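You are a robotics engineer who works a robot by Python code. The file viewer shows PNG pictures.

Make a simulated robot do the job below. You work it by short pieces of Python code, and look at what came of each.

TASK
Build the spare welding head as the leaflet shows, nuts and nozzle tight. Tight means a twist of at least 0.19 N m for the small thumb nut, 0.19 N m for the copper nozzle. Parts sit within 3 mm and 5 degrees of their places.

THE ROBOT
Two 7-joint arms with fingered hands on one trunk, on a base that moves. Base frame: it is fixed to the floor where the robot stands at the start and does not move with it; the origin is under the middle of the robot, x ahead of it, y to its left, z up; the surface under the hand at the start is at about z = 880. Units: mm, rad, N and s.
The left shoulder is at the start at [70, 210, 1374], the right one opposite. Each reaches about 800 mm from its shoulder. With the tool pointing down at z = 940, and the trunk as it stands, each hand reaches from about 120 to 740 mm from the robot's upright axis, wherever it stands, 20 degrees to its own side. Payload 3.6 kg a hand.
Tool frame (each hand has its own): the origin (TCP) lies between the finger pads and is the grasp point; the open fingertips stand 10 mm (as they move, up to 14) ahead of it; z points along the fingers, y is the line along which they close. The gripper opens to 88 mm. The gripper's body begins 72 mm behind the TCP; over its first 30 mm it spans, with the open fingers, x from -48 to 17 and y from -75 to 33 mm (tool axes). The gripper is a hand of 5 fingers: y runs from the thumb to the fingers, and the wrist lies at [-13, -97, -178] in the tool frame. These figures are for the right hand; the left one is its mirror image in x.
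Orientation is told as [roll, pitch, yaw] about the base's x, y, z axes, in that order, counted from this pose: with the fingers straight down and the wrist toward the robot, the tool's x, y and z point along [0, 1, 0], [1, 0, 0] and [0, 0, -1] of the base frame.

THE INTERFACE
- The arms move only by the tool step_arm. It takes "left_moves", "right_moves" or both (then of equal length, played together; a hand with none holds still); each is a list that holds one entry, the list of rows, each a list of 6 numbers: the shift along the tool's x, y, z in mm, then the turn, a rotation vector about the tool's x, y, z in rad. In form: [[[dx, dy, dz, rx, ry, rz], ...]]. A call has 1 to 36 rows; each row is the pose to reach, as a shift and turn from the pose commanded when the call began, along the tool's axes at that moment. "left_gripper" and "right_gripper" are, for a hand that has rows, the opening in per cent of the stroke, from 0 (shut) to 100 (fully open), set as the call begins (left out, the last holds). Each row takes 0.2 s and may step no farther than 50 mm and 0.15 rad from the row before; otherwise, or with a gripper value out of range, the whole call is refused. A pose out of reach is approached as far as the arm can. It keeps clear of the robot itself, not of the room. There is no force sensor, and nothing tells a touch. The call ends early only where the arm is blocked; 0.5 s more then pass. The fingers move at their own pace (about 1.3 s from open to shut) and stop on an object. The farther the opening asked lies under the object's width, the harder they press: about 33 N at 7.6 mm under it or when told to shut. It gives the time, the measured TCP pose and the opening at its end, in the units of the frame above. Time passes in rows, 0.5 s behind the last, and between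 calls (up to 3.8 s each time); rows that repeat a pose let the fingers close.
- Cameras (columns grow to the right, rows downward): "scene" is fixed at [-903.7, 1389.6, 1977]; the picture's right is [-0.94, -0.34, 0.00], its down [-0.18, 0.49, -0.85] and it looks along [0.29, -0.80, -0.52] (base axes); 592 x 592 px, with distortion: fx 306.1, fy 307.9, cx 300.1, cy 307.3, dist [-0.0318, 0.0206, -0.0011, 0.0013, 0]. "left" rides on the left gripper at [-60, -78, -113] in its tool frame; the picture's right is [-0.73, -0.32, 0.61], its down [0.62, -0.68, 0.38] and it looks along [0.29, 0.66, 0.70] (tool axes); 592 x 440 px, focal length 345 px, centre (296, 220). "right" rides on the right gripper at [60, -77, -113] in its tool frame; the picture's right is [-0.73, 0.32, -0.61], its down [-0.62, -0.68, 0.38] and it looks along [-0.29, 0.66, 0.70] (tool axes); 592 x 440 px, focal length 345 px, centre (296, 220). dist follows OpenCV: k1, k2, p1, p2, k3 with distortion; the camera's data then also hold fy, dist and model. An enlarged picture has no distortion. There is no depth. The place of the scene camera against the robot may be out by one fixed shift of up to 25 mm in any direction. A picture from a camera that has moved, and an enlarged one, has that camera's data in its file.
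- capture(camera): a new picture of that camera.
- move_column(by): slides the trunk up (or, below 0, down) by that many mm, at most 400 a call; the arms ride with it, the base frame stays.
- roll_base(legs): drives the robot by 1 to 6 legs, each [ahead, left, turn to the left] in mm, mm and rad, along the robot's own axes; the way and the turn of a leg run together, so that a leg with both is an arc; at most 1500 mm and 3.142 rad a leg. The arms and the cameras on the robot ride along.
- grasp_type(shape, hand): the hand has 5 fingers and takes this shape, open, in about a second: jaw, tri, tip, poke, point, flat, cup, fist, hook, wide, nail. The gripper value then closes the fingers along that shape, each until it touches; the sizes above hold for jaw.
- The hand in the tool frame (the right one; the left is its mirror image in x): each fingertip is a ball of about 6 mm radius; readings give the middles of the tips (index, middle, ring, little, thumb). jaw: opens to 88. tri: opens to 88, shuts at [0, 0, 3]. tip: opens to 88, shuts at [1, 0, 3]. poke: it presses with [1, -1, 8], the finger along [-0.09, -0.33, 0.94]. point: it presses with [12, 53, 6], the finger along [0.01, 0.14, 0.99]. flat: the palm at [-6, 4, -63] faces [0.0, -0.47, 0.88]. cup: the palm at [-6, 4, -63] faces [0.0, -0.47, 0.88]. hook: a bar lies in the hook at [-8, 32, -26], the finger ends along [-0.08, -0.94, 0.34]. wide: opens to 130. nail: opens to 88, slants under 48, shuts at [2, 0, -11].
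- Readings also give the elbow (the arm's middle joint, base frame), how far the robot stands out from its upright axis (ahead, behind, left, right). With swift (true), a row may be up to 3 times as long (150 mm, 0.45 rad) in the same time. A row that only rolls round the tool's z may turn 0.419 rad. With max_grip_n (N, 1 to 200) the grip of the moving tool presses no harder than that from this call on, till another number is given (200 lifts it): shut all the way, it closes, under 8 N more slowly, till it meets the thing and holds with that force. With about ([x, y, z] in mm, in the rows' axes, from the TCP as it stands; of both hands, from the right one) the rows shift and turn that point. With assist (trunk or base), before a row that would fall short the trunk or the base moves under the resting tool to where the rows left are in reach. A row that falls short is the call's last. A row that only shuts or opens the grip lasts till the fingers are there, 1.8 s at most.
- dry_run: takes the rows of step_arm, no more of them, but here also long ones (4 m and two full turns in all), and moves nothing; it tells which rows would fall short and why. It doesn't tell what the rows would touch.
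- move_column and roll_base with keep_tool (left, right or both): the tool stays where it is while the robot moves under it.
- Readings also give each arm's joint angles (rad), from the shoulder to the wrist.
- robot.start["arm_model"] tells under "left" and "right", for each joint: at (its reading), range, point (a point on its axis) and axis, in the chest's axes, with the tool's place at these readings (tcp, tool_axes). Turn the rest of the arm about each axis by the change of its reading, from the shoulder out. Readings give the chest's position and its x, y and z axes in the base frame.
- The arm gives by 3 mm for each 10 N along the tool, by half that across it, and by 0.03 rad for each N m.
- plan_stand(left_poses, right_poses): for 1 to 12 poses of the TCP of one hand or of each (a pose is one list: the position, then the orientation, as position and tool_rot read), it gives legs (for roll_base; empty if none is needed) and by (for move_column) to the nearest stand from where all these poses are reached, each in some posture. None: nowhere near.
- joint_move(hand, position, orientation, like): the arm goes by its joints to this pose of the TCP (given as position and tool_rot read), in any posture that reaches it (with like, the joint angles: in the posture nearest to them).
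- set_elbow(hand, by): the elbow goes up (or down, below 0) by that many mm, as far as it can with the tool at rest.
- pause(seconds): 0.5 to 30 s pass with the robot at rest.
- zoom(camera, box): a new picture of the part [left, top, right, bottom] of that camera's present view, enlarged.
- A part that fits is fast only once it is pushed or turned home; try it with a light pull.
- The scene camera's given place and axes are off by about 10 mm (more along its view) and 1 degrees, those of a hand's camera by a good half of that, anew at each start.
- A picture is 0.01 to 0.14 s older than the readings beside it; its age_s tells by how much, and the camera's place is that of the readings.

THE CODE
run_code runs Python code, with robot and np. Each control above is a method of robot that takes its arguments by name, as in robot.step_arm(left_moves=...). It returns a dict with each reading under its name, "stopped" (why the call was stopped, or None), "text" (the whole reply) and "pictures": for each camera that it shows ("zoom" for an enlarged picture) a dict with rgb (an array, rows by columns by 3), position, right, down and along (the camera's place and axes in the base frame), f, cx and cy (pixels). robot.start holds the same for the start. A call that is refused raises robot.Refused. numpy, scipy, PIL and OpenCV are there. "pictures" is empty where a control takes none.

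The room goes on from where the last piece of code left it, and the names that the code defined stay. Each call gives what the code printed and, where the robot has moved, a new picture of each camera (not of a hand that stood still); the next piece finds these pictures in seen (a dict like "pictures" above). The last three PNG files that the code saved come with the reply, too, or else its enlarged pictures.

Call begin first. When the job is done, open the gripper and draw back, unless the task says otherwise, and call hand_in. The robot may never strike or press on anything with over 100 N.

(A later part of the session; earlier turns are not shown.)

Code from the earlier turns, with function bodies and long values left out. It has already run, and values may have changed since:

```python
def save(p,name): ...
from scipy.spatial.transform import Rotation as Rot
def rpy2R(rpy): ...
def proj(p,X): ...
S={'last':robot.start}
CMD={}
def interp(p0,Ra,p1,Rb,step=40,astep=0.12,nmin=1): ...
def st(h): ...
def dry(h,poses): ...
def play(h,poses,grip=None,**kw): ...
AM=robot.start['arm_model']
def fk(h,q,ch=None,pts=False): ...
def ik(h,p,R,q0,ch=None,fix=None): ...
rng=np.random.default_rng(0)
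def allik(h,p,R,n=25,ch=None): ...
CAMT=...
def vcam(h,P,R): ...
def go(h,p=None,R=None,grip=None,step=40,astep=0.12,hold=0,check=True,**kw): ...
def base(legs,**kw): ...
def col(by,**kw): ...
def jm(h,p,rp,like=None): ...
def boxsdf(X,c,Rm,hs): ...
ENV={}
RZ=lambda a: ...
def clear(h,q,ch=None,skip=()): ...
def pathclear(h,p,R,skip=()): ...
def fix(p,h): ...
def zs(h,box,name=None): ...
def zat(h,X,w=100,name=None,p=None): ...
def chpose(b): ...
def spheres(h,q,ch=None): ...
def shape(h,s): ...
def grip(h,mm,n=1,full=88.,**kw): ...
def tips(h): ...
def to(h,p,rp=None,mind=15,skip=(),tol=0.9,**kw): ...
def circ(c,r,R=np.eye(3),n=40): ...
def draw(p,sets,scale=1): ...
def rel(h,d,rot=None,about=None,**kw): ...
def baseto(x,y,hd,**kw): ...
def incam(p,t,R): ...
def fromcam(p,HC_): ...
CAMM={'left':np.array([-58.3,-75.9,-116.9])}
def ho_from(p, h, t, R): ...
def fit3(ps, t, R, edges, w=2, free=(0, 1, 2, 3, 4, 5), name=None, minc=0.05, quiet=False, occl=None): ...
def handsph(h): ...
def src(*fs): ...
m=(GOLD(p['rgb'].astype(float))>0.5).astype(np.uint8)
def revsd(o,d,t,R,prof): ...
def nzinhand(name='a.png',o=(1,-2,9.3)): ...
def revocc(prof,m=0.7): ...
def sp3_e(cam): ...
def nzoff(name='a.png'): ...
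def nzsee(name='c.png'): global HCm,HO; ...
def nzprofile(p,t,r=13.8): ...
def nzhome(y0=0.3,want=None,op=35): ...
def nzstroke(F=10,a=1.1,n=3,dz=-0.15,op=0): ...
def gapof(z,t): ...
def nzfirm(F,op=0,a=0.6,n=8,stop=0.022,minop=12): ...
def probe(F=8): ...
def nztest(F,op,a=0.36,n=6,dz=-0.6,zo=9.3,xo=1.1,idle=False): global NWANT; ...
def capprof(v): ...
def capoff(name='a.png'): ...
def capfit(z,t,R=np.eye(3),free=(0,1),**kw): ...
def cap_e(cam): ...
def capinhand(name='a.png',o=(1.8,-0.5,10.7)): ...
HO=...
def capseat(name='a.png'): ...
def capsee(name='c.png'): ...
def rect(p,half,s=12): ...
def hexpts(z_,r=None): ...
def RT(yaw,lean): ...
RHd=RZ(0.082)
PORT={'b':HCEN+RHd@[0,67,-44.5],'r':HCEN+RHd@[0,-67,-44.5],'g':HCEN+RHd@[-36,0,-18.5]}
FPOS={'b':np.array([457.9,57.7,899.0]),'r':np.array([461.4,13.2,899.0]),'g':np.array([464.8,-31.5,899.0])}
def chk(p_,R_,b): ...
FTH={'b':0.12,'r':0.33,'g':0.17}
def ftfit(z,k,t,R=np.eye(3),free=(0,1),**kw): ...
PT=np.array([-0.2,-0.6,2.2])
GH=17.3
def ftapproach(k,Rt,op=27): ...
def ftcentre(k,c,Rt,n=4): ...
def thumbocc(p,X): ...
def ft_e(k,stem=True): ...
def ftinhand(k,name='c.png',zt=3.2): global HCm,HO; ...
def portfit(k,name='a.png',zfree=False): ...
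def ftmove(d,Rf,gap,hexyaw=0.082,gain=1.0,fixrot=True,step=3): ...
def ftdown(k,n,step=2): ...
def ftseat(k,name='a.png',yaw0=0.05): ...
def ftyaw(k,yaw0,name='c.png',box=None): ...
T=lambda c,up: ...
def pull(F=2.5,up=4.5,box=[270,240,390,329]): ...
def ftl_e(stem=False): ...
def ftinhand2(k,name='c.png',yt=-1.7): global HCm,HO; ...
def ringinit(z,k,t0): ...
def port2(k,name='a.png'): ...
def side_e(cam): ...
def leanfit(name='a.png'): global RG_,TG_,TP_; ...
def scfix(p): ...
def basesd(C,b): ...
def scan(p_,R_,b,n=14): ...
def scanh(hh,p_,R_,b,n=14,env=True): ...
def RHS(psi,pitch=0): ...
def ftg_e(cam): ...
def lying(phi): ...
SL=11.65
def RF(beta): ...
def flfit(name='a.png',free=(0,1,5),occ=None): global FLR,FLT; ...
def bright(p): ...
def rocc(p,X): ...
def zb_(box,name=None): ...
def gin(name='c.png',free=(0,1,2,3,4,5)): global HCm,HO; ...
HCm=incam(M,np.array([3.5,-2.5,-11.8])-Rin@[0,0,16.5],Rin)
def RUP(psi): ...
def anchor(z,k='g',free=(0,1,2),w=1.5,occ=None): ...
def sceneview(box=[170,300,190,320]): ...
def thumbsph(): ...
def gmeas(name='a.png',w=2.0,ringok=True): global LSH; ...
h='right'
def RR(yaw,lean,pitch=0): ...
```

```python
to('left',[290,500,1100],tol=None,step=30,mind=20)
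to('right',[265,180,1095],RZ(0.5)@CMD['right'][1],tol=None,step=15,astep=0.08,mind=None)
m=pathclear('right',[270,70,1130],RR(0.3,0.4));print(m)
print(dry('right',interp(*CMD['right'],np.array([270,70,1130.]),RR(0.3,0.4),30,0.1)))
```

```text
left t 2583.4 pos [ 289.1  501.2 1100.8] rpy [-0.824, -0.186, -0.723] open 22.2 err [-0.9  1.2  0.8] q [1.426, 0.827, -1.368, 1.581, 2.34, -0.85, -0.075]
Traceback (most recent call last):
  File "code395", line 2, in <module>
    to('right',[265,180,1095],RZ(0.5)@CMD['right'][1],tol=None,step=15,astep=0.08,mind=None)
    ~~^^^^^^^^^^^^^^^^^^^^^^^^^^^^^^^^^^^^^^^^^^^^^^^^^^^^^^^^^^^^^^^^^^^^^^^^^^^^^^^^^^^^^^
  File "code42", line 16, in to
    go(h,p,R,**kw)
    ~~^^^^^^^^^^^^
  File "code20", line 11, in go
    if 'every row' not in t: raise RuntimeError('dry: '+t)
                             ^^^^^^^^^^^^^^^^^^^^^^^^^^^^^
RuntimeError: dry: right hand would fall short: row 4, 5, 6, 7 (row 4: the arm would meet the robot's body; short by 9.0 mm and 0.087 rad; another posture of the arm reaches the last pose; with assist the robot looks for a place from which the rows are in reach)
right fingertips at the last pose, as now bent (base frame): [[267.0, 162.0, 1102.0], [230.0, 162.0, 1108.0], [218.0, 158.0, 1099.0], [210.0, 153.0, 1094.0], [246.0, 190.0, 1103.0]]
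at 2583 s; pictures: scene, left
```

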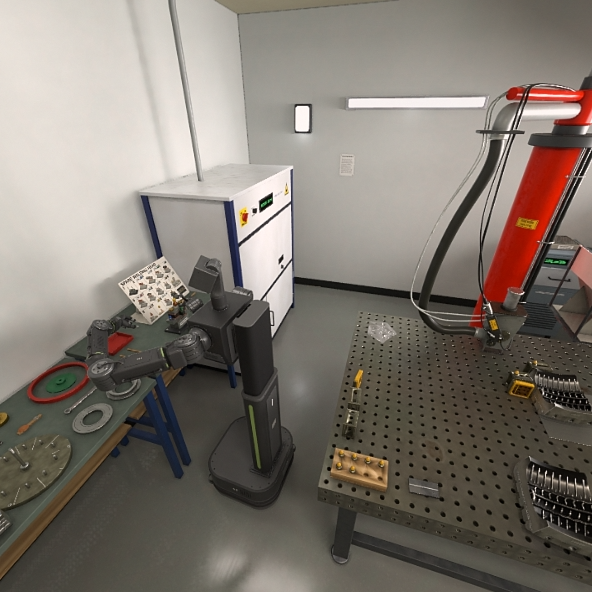

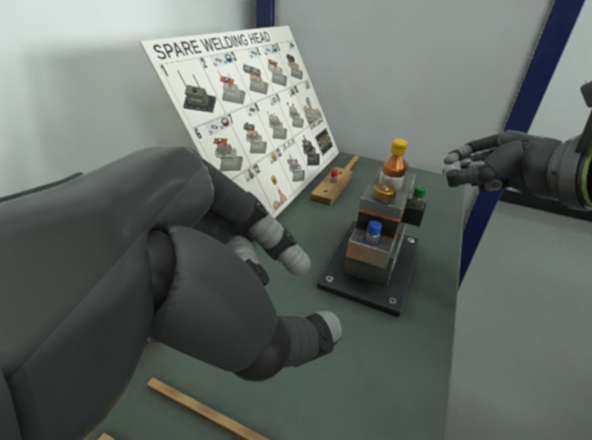

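```python
col(100)
st('right')
P_,R_=CMD['right']
for tgt in [([300,150,1146],RZ(0.6)@R_),([300,170,1140],RZ(0.4)@R_),([320,120,1140],RR(-0.6,0.9))]:
    print(pathclear('right',*tgt));print(dry('right',interp(P_,R_,np.array(tgt[0],float),tgt[1],20,0.08)))
```

```text
chest [-236.1, 440.3, 1294.8]
right t 2585.3 pos [ 270.2  196.1 1146.4] rpy [1.068, -0.008, -1.485] open 22.0 err [0. 0. 0.] q [0.15, -0.168, -0.117, 2.367, -0.773, -1.419, 1.564]
{'leaf': (277, 1), 'wall': (490, 0), 'cab': (305, 8), 'head': (83, 2), 'table': (225, 28), 'gus1': (251, 0), 'gus2': (325, 4), 'plate': (148, 2), 'clutter': (196, 27), 'lug': (126, 2), 'nozzle': (73, 1)}
every row is in reach
right fingertips at the last pose, as now bent (base frame): [[302.0, 131.0, 1154.0], [266.0, 128.0, 1160.0], [255.0, 122.0, 1150.0], [247.0, 117.0, 1145.0], [279.0, 157.0, 1154.0]]
{'leaf': (277, 1), 'wall': (493, 0), 'cab': (336, 8), 'head': (75, 2), 'table': (222, 27), 'gus1': (250, 0), 'gus2': (338, 1), 'plate': (142, 2), 'clutter': (193, 27), 'lug': (122, 2), 'nozzle': (66, 3)}
every row is in reach
right fingertips at the last pose, as now bent (base frame): [[299.0, 151.0, 1148.0], [263.0, 154.0, 1154.0], [251.0, 151.0, 1144.0], [242.0, 148.0, 1139.0], [281.0, 181.0, 1148.0]]
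{'leaf': (253, 1), 'wall': (466, 0), 'cab': (250, 14), 'head': (84, 2), 'table': (219, 28), 'gus1': (231, 0), 'gus2': (284, 4), 'plate': (149, 2), 'clutter': (191, 28), 'lug': (127, 2), 'nozzle': (70, 3)}
every row is in reach
right fingertips at the last pose, as now bent (base frame): [[328.0, 104.0, 1149.0], [295.0, 92.0, 1160.0], [285.0, 82.0, 1153.0], [278.0, 74.0, 1150.0], [298.0, 123.0, 1150.0]]
at 2585 s; pictures: scene, right, left
```

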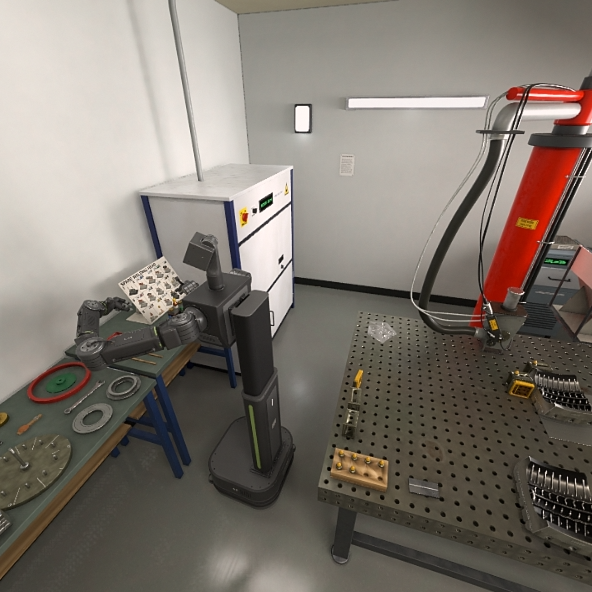

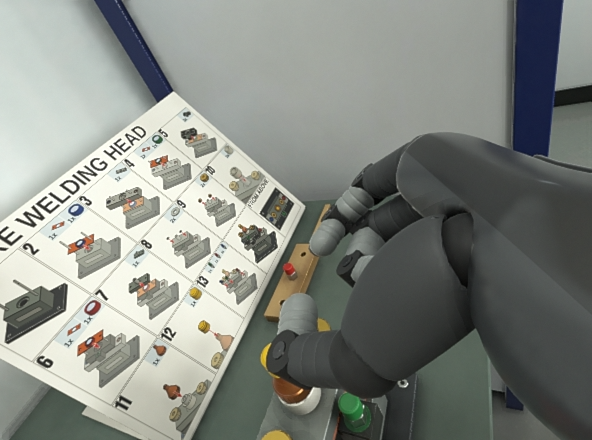

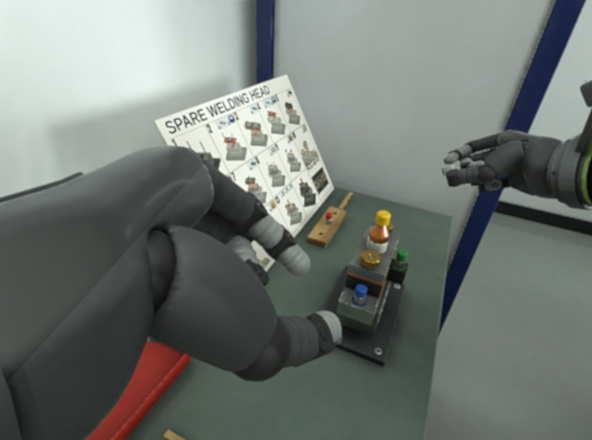

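```python
to('right',[320,120,1140],RR(-0.6,0.9),tol=None,step=20,astep=0.08,mind=30)
P_,R_=CMD['right']
tgt=([330,110,1100],RR(0.08,0.25))
print(pathclear('right',*tgt));print(dry('right',interp(P_,R_,np.array(tgt[0],float),tgt[1],20,0.08)))
tgt=([340,90,1110],RR(0.08,0.25))
print(pathclear('right',*tgt));print(dry('right',interp(P_,R_,np.array(tgt[0],float),tgt[1],20,0.08)))
```

```text
right t 2588.3 pos [ 318.   118.6 1142.1] rpy [0.9, -0.004, -0.605] open 22.3 err [-2.  -1.4  2.1] q [0.23, 0.703, 0.173, 2.009, 0.831, -1.18, 1.121]
{'leaf': (220, 1), 'wall': (437, 4), 'cab': (218, 27), 'head': (61, 0), 'table': (209, 1), 'gus1': (201, 4), 'gus2': (251, 5), 'plate': (122, 1), 'clutter': (186, 1), 'lug': (123, 3), 'nozzle': (73, 3)}
every row is in reach
right fingertips at the last pose, as now bent (base frame): [[345.0, 110.0, 1111.0], [326.0, 92.0, 1138.0], [324.0, 77.0, 1141.0], [324.0, 67.0, 1144.0], [310.0, 107.0, 1113.0]]
{'leaf': (217, 1), 'wall': (428, 4), 'cab': (209, 27), 'head': (81, 3), 'table': (219, 1), 'gus1': (204, 0), 'gus2': (237, 5), 'plate': (136, 3), 'clutter': (198, 1), 'lug': (139, 3), 'nozzle': (79, 3)}
every row is in reach
right fingertips at the last pose, as now bent (base frame): [[355.0, 90.0, 1122.0], [336.0, 72.0, 1148.0], [334.0, 57.0, 1151.0], [334.0, 47.0, 1154.0], [320.0, 87.0, 1123.0]]
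at 2588 s; pictures: scene, right
```

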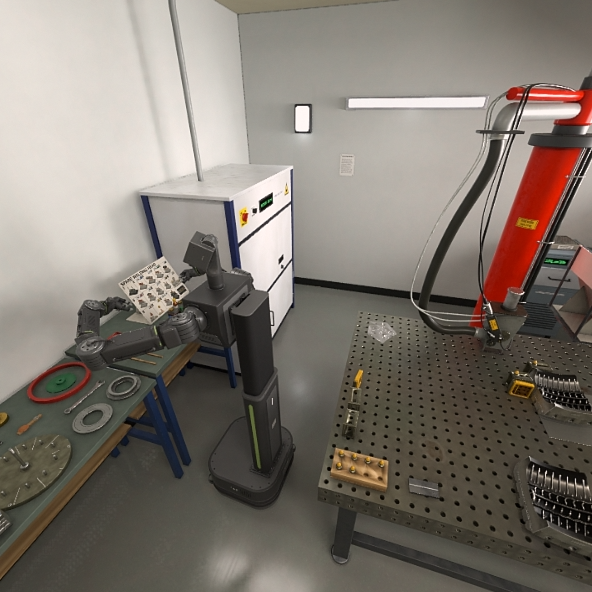

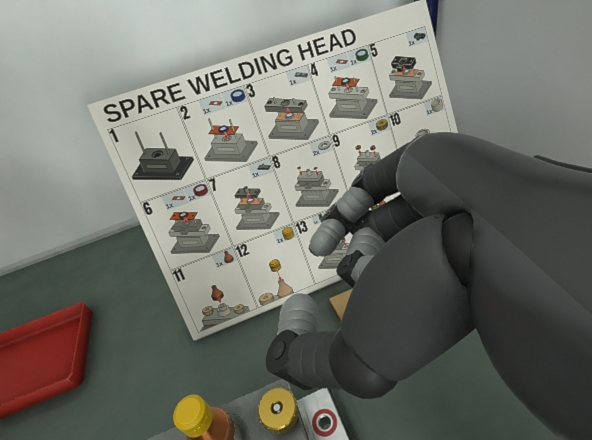

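```python
to('right',[330,110,1110],RR(0.08,0.25),tol=None,step=20,astep=0.08,mind=30)
baseto(-200,380,0)
shape('right','tri')
st('right');st('left')
print(tips('right'))
for op in (40,30,20,12,0):
    grip('right',op,n=4,max_grip_n=4);print(op,S['last']['right_opening'],tips('right').tolist())
grip('right',22,n=4)
print(clear('right',np.array(S['last']['right_joint angles'])))
print(clear('left',np.array(S['last']['left_joint angles'])))
```

```text
right t 2591.2 pos [ 327.7  108.4 1110.7] rpy [0.247, -0.002, 0.079] open 22.3 err [-2.3 -1.6  0.7] q [0.773, 1.051, -0.524, 1.684, 1.236, -1.22, 0.379]
base [-199.7, 379.4, -0.0] [-198.8, 378.1, 1295.6]
right t 2593.9 pos [ 366.9   46.  1111.6] rpy [0.247, -0.002, 0.077] open 79.5 err [ 1.6 -0.3 -0.9] q [0.773, 1.051, -0.524, 1.684, 1.236, -1.22, 0.379]
left t 2593.9 pos [ 327.6  437.1 1200.7] rpy [-0.824, -0.189, -0.725] open 22.2 err [ 1.3 -0.7 -1.4] q [1.431, 0.831, -1.375, 1.588, 2.347, -0.843, -0.077]
[[  6.5  44.9   4. ]
 [ -6.6  46.2   4.3]
 [-21.2  -6.5 -46.5]
 [-30.2  -7.2 -52.2]
 [ -0.5 -48.8   1.2]]
40 39.7 [[8.1, 26.1, 3.9], [-8.1, 25.8, 2.7], [-21.2, -6.5, -46.5], [-31.0, -5.9, -52.0], [0.2, -27.1, 1.8]]
30 29.6 [[7.6, 21.0, 3.5], [-7.2, 21.2, 3.1], [-20.9, -5.8, -46.6], [-31.0, -5.9, -52.0], [0.0, -21.5, 3.5]]
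20 21.3 [[7.2, 16.7, 3.3], [-8.0, 16.3, 3.7], [-20.9, -5.8, -46.6], [-31.0, -5.9, -52.0], [-0.5, -15.6, 1.4]]
12 13.8 [[7.6, 12.0, 2.5], [-7.7, 12.1, 2.8], [-20.7, -6.2, -45.2], [-30.5, -7.1, -52.7], [-0.7, -11.9, 2.2]]
0 0.4 [[7.4, 0.8, 2.9], [-7.4, 2.0, 2.6], [-21.4, -4.7, -49.3], [-29.6, -6.2, -55.3], [-0.4, -5.1, 2.8]]
{'leaf': (201, 1), 'wall': (408, 4), 'cab': (126, 27), 'head': (118, 3), 'table': (223, 1), 'gus1': (207, 0), 'gus2': (201, 5), 'plate': (156, 3), 'clutter': (211, 0), 'lug': (181, 3), 'nozzle': (143, 3)}
{'leaf': (308, 5), 'wall': (393, 8), 'cab': (634, 0), 'head': (224, 1), 'table': (307, 2), 'gus1': (338, 1), 'gus2': (547, 1), 'plate': (265, 1), 'clutter': (283, 2), 'lug': (293, 1), 'nozzle': (241, 1)}
at 2605 s; pictures: scene, right, left
```

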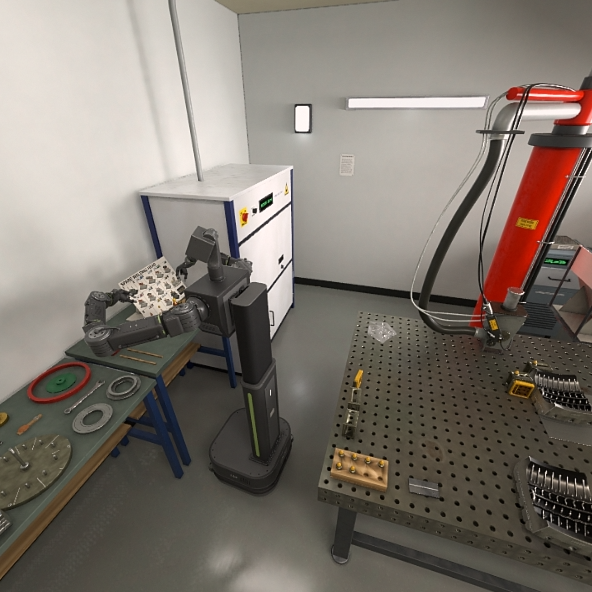

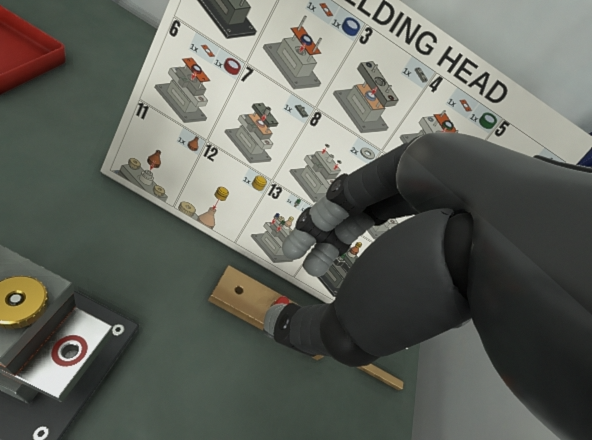

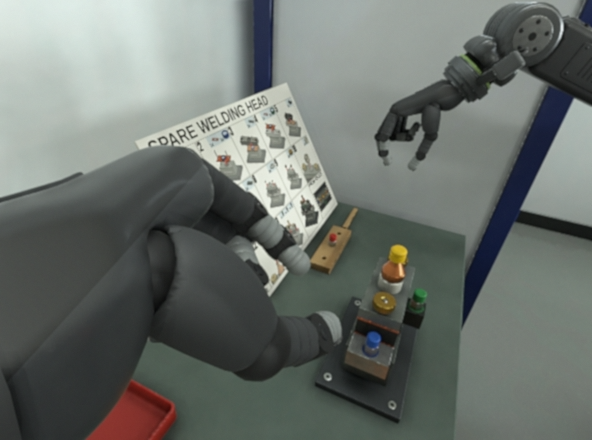

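```python
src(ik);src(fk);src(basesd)
Rr=RR(0.0,0.12)
pr=PORT['r']+[0,0,SL+17.3]-Rr@[0,1.2,3]
B=(-200,380,0,-80)
o=scanh('right',pr,Rr,B,n=20);print([x[1:] for x in o[:4]])
qr=np.array([x for x in o if x[5][4]>0][0][5]);Cr,rr_=spheres('right',qr,chpose(B))
tC,MC=CAMT['left'];print(tC,MC)
import time
res=[];t0=time.time()
tg=PORT['r']+[0,0,10]
while time.time()-t0<40:
    az=rng.uniform(-0.1,0.45);el=rng.uniform(0.1,0.55);D=rng.uniform(190,300)
    dv=RHd@np.array([-np.cos(el)*np.cos(az),np.cos(el)*np.sin(az),np.sin(el)]);C=tg+D*dv
    u=rng.uniform(60,560);v=rng.uniform(40,150)
    if u<330 and v>120: continue
    dc=np.array([(u-296)/345,(v-220)/345,1.]);dc/=np.linalg.norm(dc);dt=dc@np.array(MC)
    R1=Rot.align_vectors([-dv],[dt])[0].as_matrix();Rl=Rot.from_rotvec(-dv*rng.uniform(-np.pi,np.pi)).as_matrix()@R1
    pl=C-Rl@tC
    s_=handsph('left');Ch=pl+s_[:,:3]@Rl.T
    ce=min(float((boxsdf(Ch,c_,Rm,hs)-s_[:,3]).min()) for k,(c_,Rm,hs) in ENV.items())
    cr=(np.linalg.norm(Ch[:,None]-Cr[None],axis=2)-s_[:,3][:,None]-rr_[None]).min()
    if ce<35 or cr<45: continue
    q,e=ik('left',pl,Rl,np.array(S['last']['left_joint angles']),ch=chpose(B))
    if e>1: continue
    rg=np.array(AM['left']['range']);mar=np.minimum(q-rg[:,0],rg[:,1]-q).min()
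    Ca,ra=spheres('left',q,chpose(B));ce=min(float((boxsdf(Ca,c_,Rm,hs)-ra).min()) for k,(c_,Rm,hs) in ENV.items())
    cr=(np.linalg.norm(Ca[:,None]-Cr[None],axis=2)-ra[:,None]-rr_[None]).min()
    if mar>0.12 and ce>35 and cr>45: res.append((D,az,el,u,v,mar,ce,cr,pl,Rl,q))
print(len(res))
for r_ in sorted(res,key=lambda r_:r_[0])[:25]: print(np.round(r_[:8],2).tolist(),r_[8].round(),Rot.from_matrix(r_[9]@rpy2R([0,0,0]).T).as_euler('xyz').round(2),r_[10].round(2))
```

```text
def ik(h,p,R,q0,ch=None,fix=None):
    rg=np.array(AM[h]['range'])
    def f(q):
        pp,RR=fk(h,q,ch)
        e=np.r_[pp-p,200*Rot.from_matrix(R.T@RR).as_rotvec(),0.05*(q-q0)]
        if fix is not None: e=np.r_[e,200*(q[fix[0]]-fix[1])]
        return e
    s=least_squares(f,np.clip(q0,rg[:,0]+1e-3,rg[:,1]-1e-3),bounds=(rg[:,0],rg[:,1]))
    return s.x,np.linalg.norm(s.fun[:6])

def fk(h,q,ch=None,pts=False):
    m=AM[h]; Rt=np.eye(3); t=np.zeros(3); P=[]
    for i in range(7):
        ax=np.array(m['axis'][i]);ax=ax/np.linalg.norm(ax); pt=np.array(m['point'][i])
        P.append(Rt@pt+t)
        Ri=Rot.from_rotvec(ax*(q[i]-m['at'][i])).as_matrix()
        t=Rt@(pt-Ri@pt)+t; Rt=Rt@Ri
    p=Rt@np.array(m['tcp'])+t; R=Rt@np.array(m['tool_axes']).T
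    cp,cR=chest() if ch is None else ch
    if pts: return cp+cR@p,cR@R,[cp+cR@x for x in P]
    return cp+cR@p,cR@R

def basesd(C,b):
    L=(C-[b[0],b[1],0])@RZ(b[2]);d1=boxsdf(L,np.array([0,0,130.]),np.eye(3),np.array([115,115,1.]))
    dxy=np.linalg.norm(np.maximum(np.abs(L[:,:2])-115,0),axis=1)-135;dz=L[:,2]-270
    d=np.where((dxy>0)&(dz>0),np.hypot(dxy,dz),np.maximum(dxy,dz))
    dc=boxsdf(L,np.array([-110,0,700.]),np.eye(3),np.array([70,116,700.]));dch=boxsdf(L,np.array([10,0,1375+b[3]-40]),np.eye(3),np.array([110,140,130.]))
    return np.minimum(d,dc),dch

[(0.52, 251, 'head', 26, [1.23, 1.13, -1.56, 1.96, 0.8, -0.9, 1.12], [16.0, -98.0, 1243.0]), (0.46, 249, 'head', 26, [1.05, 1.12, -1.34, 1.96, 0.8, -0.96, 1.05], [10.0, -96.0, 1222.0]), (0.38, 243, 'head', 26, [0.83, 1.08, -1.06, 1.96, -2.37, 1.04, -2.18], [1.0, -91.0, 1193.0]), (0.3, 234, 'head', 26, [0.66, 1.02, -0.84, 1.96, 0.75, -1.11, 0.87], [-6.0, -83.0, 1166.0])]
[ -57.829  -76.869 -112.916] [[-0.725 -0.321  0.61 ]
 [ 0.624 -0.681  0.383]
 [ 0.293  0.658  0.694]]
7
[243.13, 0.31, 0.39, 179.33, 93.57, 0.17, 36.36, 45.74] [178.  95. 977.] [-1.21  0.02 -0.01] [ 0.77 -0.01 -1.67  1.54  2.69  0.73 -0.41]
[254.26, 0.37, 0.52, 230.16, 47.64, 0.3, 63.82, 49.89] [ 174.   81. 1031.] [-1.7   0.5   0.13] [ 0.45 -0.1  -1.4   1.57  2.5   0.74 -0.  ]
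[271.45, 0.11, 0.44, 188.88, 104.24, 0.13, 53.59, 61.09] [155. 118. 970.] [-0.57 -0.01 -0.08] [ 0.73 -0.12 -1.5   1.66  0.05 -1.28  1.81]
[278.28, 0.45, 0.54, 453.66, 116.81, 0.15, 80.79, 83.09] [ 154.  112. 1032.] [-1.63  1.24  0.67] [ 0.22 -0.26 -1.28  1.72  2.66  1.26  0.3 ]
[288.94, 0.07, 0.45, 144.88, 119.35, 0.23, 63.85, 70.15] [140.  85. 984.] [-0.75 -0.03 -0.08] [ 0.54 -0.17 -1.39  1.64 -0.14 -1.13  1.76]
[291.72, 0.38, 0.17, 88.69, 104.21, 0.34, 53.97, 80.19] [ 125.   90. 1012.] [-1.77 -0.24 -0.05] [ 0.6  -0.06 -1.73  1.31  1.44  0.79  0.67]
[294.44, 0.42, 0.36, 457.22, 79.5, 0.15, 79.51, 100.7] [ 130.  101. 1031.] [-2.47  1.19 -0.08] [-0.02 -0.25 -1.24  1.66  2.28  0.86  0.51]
at 2605 s; pictures: none, as the robot has not moved
```

```python
h='right';k='r'
Rt=RR(-0.05,0.10)
PT=np.array([0,1.2,3.0]);GH=17.3
c=FPOS['r'].copy()
TT=lambda c,up:c+[0,0,GH+up]-Rt@PT
grip(h,27,n=2,max_grip_n=200)
to(h,TT(c,100)+[-20,0,0],Rt,tol=None,step=25,mind=25)
print(pathclear(h,TT(c,0),Rt))
to(h,TT(c,30),Rt,tol=None,step=15,mind=None)
z=zat(h,c+[0,0,14],110);c,_=ftfit(z,k,c,name='a.png',gate=5);print(c)
```

```text
right t 2606.9 pos [ 441.    13.2 1019.1] rpy [0.102, 0.005, -0.049] open 25.5 err [ 0.813  0.239 -0.185] q [0.848, 0.819, -0.66, 1.286, 0.941, -1.084, 0.297]
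{'leaf': (23, 0), 'wall': (314, 4), 'cab': (157, 29), 'head': (63, 11), 'table': (30, 1), 'gus1': (171, 4), 'gus2': (97, 5), 'plate': (81, 11), 'clutter': (100, 3), 'lug': (133, 11), 'nozzle': (106, 11)}
right t 2608.5 pos [459.3  14.1 949.4] rpy [0.102, 0.005, -0.049] open 25.5 err [-0.887  1.139  0.115] q [0.834, 0.689, -0.682, 1.03, 0.922, -0.915, 0.173]
rev [461.32  14.56 899.  ] tilt [0. 0.] med 0.092 244 259
[461.319  14.559 899.   ]
at 2609 s; pictures: scene, right, a.png
```

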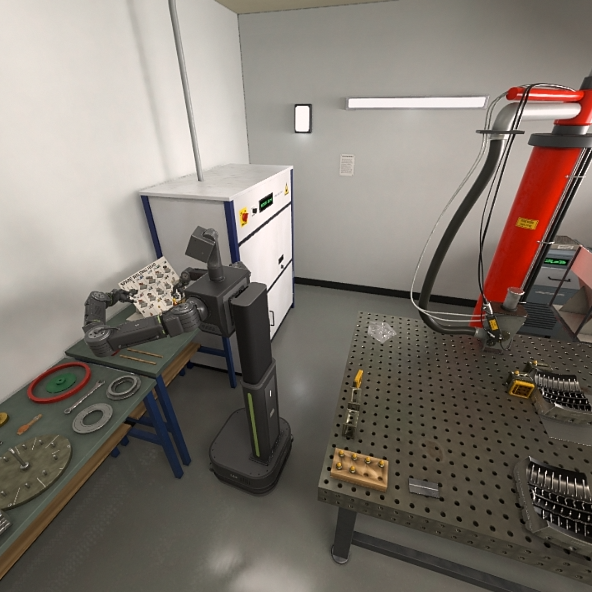

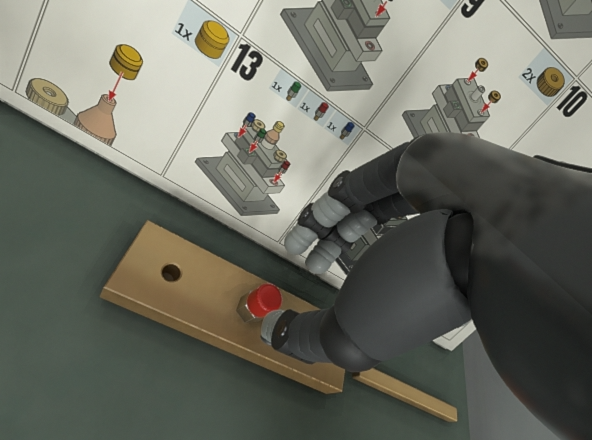

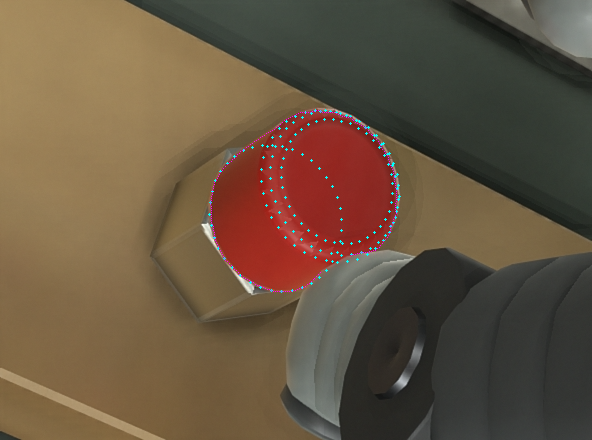

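```python
to(h,TT(c,10),Rt,tol=0.9,step=7,mind=None)
go(h,TT(c,0),Rt,step=3,hold=1)
c=ftcentre(k,c,Rt)
print(tips(h)[[0,1,4]])
```

```text
right t 2610.6 pos [460.7  13.6 929.9] rpy [0.096, -0.006, -0.048] open 25.5 err [ 0.594 -0.72   0.615] q [0.812, 0.67, -0.682, 0.997, 0.911, -0.866, 0.159]
in tool [0.67 1.51 3.16] [-0.66  3.17  6.02]
in tool [-0.41  1.44  3.46] [-1.15  2.35  5.  ]
in tool [0.23 1.24 2.64] [-0.38  2.01  3.92]
right t 2613.0 pos [460.9  12.8 917.8] rpy [0.098, -0.003, -0.051] open 25.5 err [-0.297 -1.236  0.217] q [0.81, 0.649, -0.682, 0.951, 0.916, -0.836, 0.131]
[[  6.6  20.2   3.4]
 [ -6.7  19.    2.9]
 [  1.1 -19.8   2.7]]
at 2613 s; pictures: scene, right, a.png
```

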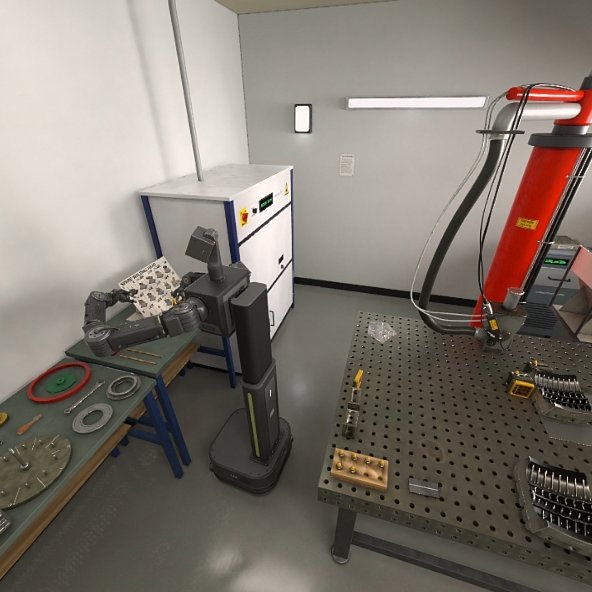

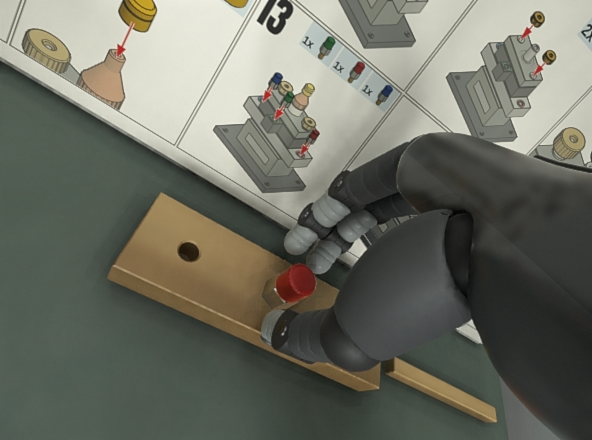

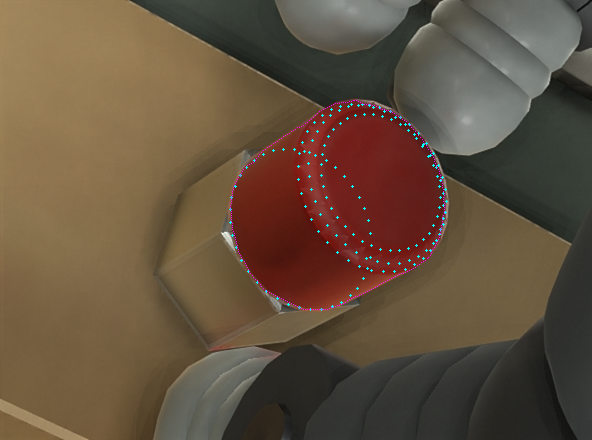

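```python
grip(h,18,n=2,max_grip_n=4)
play(h,[CMD[h]]*5,grip=0,max_grip_n=4);st(h);print(tips(h)[[0,1,4]])
za=zb_([240,215,380,319]) if False else zs(h,[230,220,370,324])
play(h,[CMD[h]]*8);st(h);print(tips(h)[[0,1,4]])
zb=zs(h,[230,220,370,324])
save(np.hstack([za['rgb'],zb['rgb']]),'a.png')
```

```text
right t 2616.1 pos [460.9  12.7 917.8] rpy [0.096, -0.004, -0.05] open 8.3 err [-0.297 -1.336  0.217] q [0.81, 0.649, -0.682, 0.951, 0.915, -0.836, 0.131]
[[ 7.8 10.6  2.5]
 [-7.5 11.2  4. ]
 [-0.5 -9.8  2.8]]
right t 2617.8 pos [461.   12.7 917.7] rpy [0.096, -0.004, -0.05] open 9.0 err [-0.197 -1.336  0.117] q [0.81, 0.649, -0.682, 0.951, 0.915, -0.836, 0.131]
[[ 6.7 10.   2.6]
 [-7.1 11.6  3. ]
 [-0.5 -9.8  2.8]]
at 2618 s; pictures: scene, right, a.png
```

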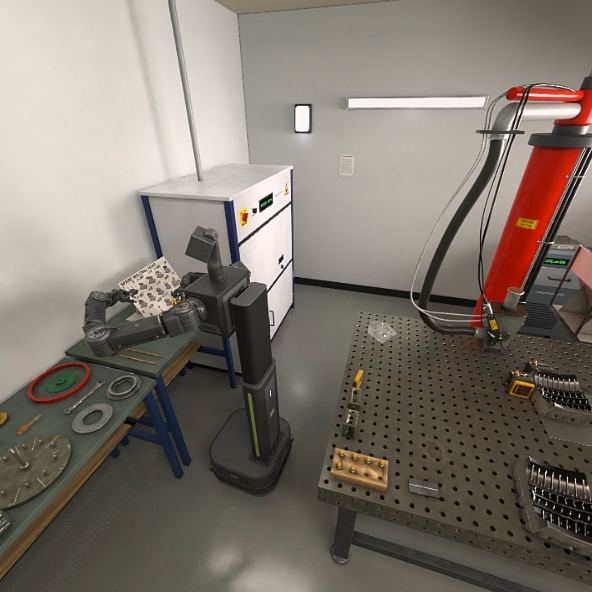

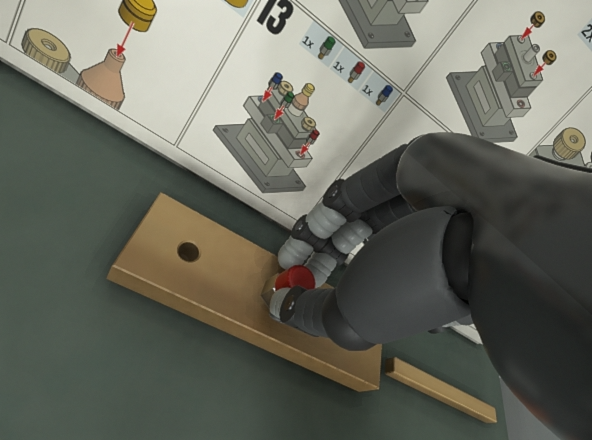

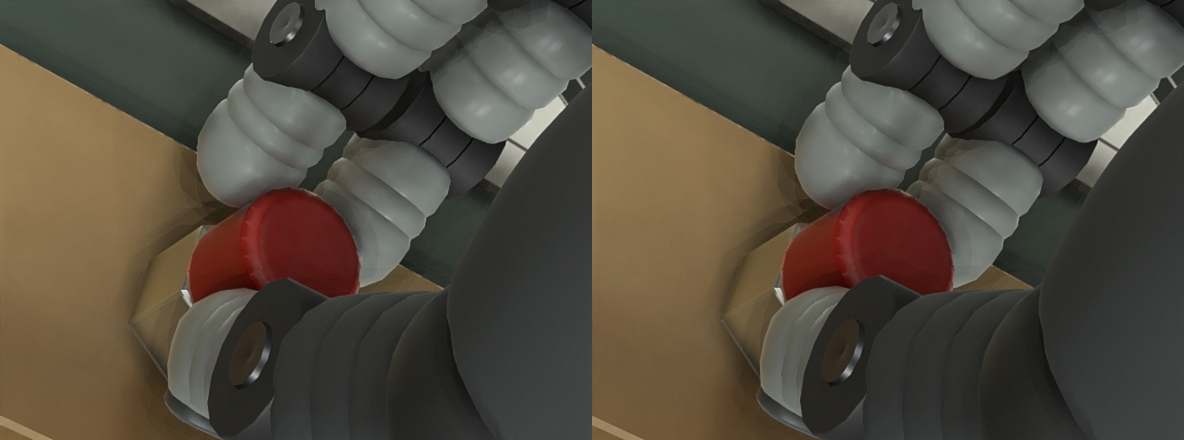

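```python
rel(h,[0,0,7],step=1.5,hold=1);st(h)
za=zs(h,[230,220,370,324])
play(h,[CMD[h]]*20);st(h);print(tips(h)[[0,1,4]])
zb=zs(h,[230,220,370,324])
save(np.hstack([za['rgb'],zb['rgb']]),'a.png')
```

```text
right t 2619.2 pos [460.7  14.6 926.2] rpy [0.096, -0.004, -0.05] open 9.1 err [-0.497  0.564  1.617] q [0.812, 0.661, -0.681, 0.979, 0.911, -0.855, 0.147]
right t 2623.3 pos [460.6  14.6 926.1] rpy [0.096, -0.004, -0.05] open 9.1 err [-0.597  0.564  1.517] q [0.812, 0.661, -0.681, 0.979, 0.911, -0.855, 0.147]
[[ 6.7 10.   2.6]
 [-7.1 11.6  3. ]
 [-0.5 -9.8  2.8]]
at 2623 s; pictures: scene, right, a.png
```

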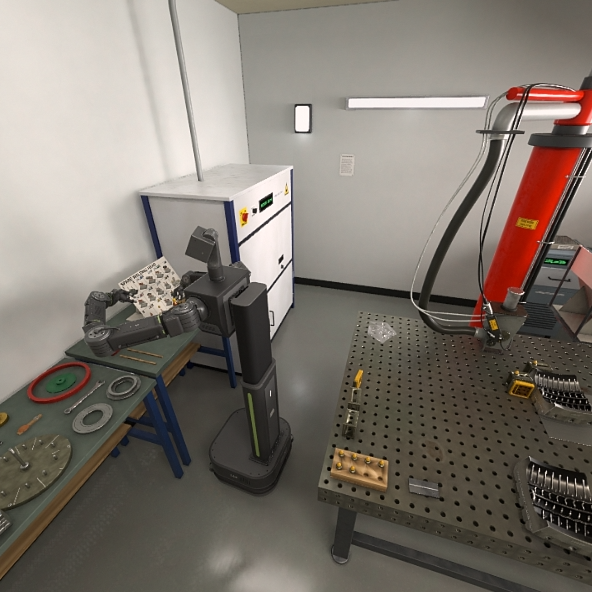

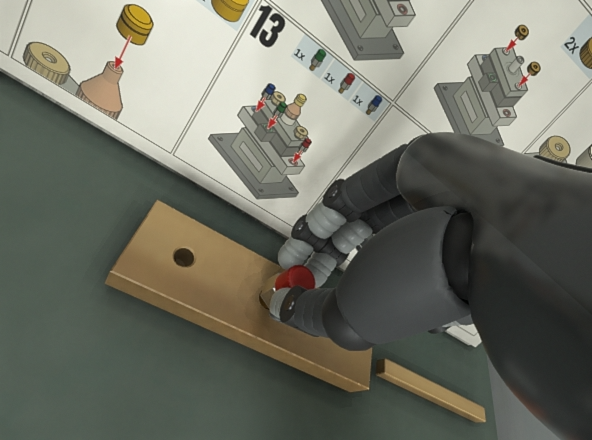

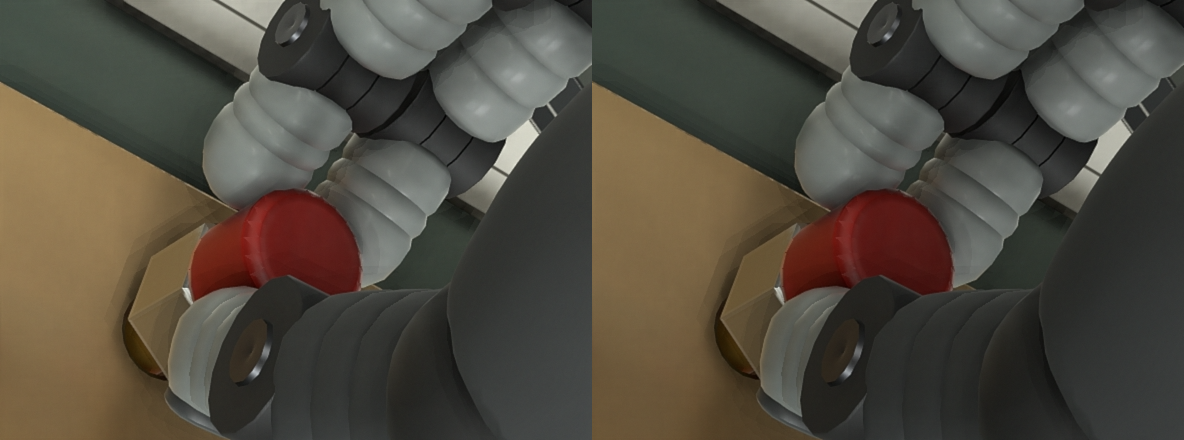

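```python
rel(h,[0,0,8],step=1.5,hold=1);st(h)
za=zs(h,[230,220,370,324])
play(h,[CMD[h]]*30);st(h);print(tips(h)[[0,1,4]])
zb=zs(h,[230,220,370,324])
save(np.hstack([za['rgb'],zb['rgb']]),'a.png')
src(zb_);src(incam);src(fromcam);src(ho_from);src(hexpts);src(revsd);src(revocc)
```

```text
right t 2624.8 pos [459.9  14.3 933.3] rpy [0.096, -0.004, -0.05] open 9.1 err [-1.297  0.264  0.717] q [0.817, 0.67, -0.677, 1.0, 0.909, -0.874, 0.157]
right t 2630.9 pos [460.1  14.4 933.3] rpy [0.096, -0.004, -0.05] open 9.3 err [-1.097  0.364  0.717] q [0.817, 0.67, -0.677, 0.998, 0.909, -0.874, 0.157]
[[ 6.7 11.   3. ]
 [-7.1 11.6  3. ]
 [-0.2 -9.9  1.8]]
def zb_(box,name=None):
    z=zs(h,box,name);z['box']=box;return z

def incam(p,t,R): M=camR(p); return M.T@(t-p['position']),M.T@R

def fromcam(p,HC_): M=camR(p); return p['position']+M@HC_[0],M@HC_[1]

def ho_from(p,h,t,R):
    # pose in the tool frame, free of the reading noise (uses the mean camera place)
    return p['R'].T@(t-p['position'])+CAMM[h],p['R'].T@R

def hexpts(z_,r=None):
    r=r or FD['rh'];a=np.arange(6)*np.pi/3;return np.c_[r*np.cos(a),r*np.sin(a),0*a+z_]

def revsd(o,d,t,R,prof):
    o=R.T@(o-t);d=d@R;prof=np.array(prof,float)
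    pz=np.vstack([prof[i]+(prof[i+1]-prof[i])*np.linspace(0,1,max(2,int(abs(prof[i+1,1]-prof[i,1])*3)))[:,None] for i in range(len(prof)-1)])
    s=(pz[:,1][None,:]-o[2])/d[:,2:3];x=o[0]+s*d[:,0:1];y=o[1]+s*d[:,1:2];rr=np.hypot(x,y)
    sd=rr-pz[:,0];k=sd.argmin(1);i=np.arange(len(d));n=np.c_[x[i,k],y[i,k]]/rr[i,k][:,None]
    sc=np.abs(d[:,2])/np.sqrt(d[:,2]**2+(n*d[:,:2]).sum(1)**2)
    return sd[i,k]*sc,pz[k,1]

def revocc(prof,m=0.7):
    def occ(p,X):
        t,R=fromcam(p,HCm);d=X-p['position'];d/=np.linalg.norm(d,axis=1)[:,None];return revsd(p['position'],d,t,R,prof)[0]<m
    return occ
at 2631 s; pictures: scene, right, a.png
```

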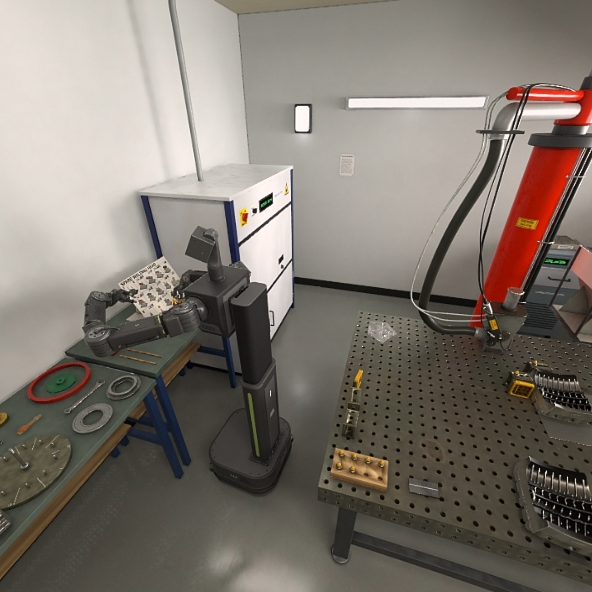

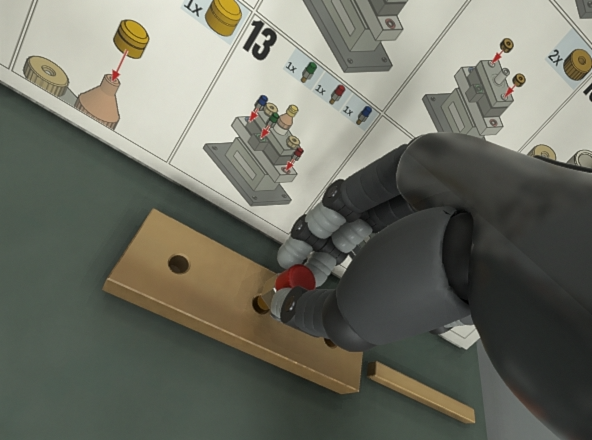

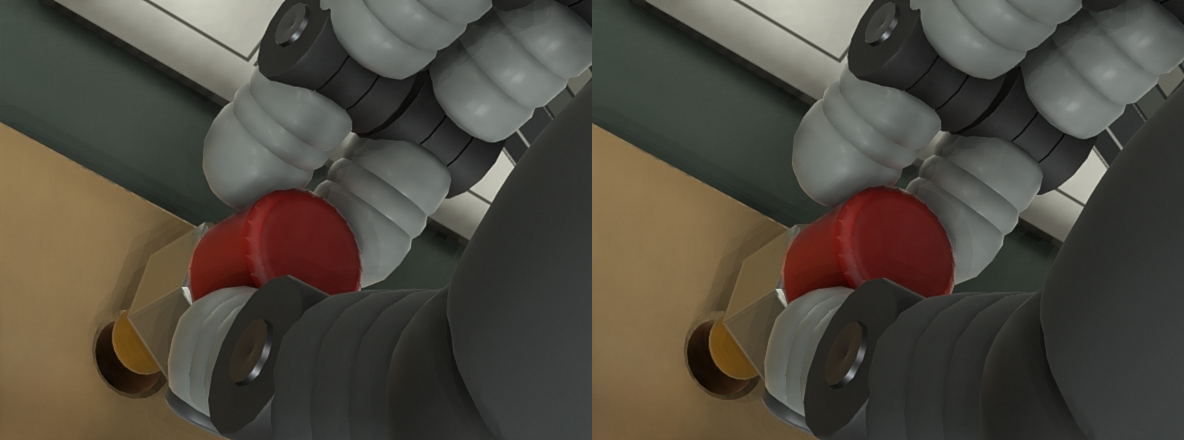

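```python
RPOLY=(np.array([(160,440),(163,395),(166,368),(173,328),(193,296),(230,284),(256,284),(290,273),(330,291),(450,285),(1200,285),(1200,900),(160,900)],float)/(592/140)+[230,220]).astype(np.float32).reshape(-1,1,2)
def rin(name='c.png',init=False,w=1.2):
    global HO,HCm,HOr
    z=zb_([235,245,335,319]);
    if init:
        Pc=z['position']-z['R']@CAMM[h];R=RZ(0.08);t=Pc+z['R']@[0,1.4,3.0]-R@[0,0,GH]
    else: t,R=fromcam(z,HCm)
    t,R=fit3([z],t,R,ftl_e(True),w=w,free=(0,1,3,4,5),occl=rocc,minc=0.02,quiet=True)
    t,R=fit3([z],t,R,ftl_e(True),w=0.6,free=(0,1,2,3,4,5),occl=rocc,minc=0.02,name=name,quiet=True)
    HCm=incam(z,t,R);HO=HOr=ho_from(z,h,t,R)
    print('t',S['last']['t'],'grip pt',(HO[0]+HO[1]@[0,0,GH]).round(1),'axis',HO[1][:,2].round(3),'stem end',(HO[0]+HO[1]@[0,0,-SL]).round(1),'world rot',Rot.from_matrix(R).as_euler('xyz').round(3),'open',S['last'][h+'_opening']);return z,t,R
z,t,R=rin(init=True,w=2);print(t+R@[0,0,-SL],c)
z,t,R=rin()
```

```text
t 2630.9 grip pt [0.4 1.5 3.6] axis [ 0.1    0.006 -0.995] stem end [-2.5  1.3 32.4] world rot [-0.004  0.003  0.065] open 9.3
[461.796  14.037 901.162] [461.509  15.186 899.   ]
t 2630.9 grip pt [0.4 1.5 3.6] axis [ 0.101  0.006 -0.995] stem end [-2.5  1.3 32.4] world rot [-0.005  0.002  0.064] open 9.3
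at 2631 s; pictures: c.png
```

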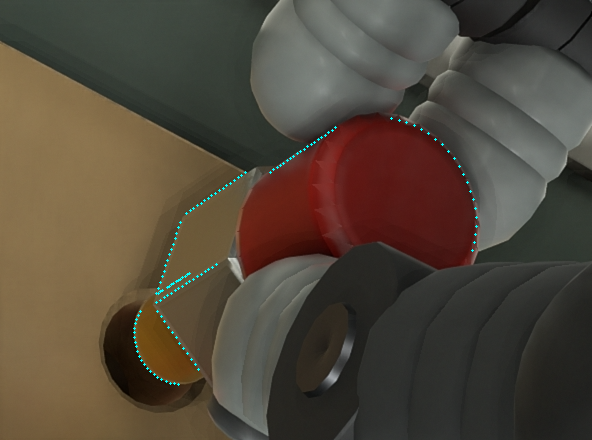

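```python
from scipy.optimize import minimize
Rr=RR(-0.05,0.13)
pr=PORT['r']+[0,0,SL+17.3]-Rr@[0,1.2,3]
qr,e=ik('right',pr,Rr,np.array([1.0,1.1,-1.2,1.95,0.8,-0.96,1.0]));print(qr.round(2),e)
Cr,rr_=spheres('right',qr)
qr2,e=ik('right',pr,Rr,np.array([0.7,1.0,-0.7,1.95,0.75,-1.1,0.8]));C2,r2=spheres('right',qr2);Cr=np.vstack([Cr,C2]);rr_=np.r_[rr_,r2]
rg=np.array(AM['left']['range'])
def evalq(q):
    pl,Rl=fk('left',q);p=vcam('left',pl,Rl);d=p['position']-tg;D=np.linalg.norm(d);dh=RHd.T@d
    az=np.arctan2(dh[1],-dh[0]);el=np.arcsin(dh[2]/D);uv=proj(p,tg)
    Ca,ra=spheres('left',q);ce=min(float((boxsdf(Ca,c_,Rm,hs)-ra).min()) for k_,(c_,Rm,hs) in ENV.items())
    cr=(np.linalg.norm(Ca[:,None]-Cr[None],axis=2)-ra[:,None]-rr_[None]).min();mar=np.minimum(q-rg[:,0],rg[:,1]-q).min()
    return D,az,el,uv[0],uv[1],mar,ce,cr,pl,Rl
def cost(q):
    D,az,el,u,v,mar,ce,cr,pl,Rl=evalq(q);P=lambda x:max(x,0)**2
    return (D/100)**2*0.3+30*P(az-0.33)+30*P(el-0.35)+30*P(0.2-el)+P(v-100)/400+P(50-v)/400+P(80-u)/400+P(u-500)/400+60*P(0.35-mar)+P(55-ce)/100+P(70-cr)/100+10*P(0.1-q[1])
s=minimize(cost,[0.45,-0.1,-1.4,1.57,2.5,0.74,0],method='Nelder-Mead',options=dict(maxfev=2500));ev=evalq(s.x);print(s.fun,s.x.round(2),np.round(ev[:8],2),ev[8].round())
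PL,RL=ev[8],ev[9];print(Rot.from_matrix(RL@rpy2R([0,0,0]).T).as_euler('xyz').round(2))
```

```text
[ 0.96  1.1  -1.22  1.97  0.75 -1.02  1.09] 3.75445408473032e-06
2.1464915376935916 [ 0.67  0.01 -1.61  1.5   2.22  0.42  0.01] [259.29   0.36   0.36  79.67  49.52   0.41  54.16  69.19] [ 142.   76. 1003.]
[-1.48  0.01 -0.21]
at 2631 s; pictures: none, as the robot has not moved
```

```python
def armgap(ql,qr_):
    Ca,ra=spheres('left',ql);Cb,rb=spheres('right',qr_);return round(float((np.linalg.norm(Ca[:,None]-Cb[None],axis=2)-ra[:,None]-rb[None]).min()))
qrn=np.array(S['last']['right_joint angles'])
for p_,R_ in (([220,340,1130],rpy2R([-1.1,-0.1,-0.5])),([160,200,1040],rpy2R([-1.4,0,-0.3])),(PL,RL)):
    q=np.array(S['last']['left_joint angles']);gm=999
    for pp,RR_ in interp(*CMD['left'],np.array(p_,float),R_,30,0.15):
        q,e=ik('left',pp,RR_,q);gm=min(gm,armgap(q,qrn))
    print('gap',gm,min(v[0] for v in pathclear('left',p_,R_).values()))
    assert gm>50
    to('left',p_,R_,tol=None,step=35,astep=0.1,mind=40)
ql=np.array(S['last']['left_joint angles']);print(armgap(ql,qr),armgap(ql,qr2),clear('left',ql))
zl=zat('left',PORT['r']+[0,0,16],100);save(draw(zl,[(circ(PORT['r'],9.65),(0,255,255))]),'a.png')
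z,t,R=rin()
```

```text
gap 268 116
left t 2633.2 pos [ 220.6  340.9 1129.9] rpy [-1.094, -0.102, -0.498] open 22.2 err [ 0.6  0.9 -0.1] q [1.466, 0.836, -1.799, 2.073, 2.066, -0.096, 0.459]
gap 177 58
left t 2635.7 pos [ 159.6  200.7 1039.4] rpy [-1.394, 0.003, -0.301] open 22.2 err [-0.4  0.7 -0.6] q [1.222, 0.335, -2.032, 1.916, 2.244, 0.59, 0.393]
gap 100 54
left t 2637.0 pos [ 142.1   77.3 1002.3] rpy [-1.478, 0.005, -0.205] open 22.2 err [-0.172  1.345 -0.271] q [0.969, -0.054, -1.944, 1.51, 2.251, 0.681, 0.356]
69 69 {'leaf': (317, 5), 'wall': (614, 31), 'cab': (302, 0), 'head': (102, 4), 'table': (80, 5), 'gus1': (367, 4), 'gus2': (411, 4), 'plate': (104, 8), 'clutter': (55, 2), 'lug': (85, 8), 'nozzle': (123, 7)}
t 2637.0 grip pt [-0.2  1.7  4.1] axis [ 0.118  0.005 -0.993] stem end [-3.6  1.6 32.8] world rot [-0.021  0.003  0.054] open 7.4
at 2637 s; pictures: scene, left, a.png, c.png
```

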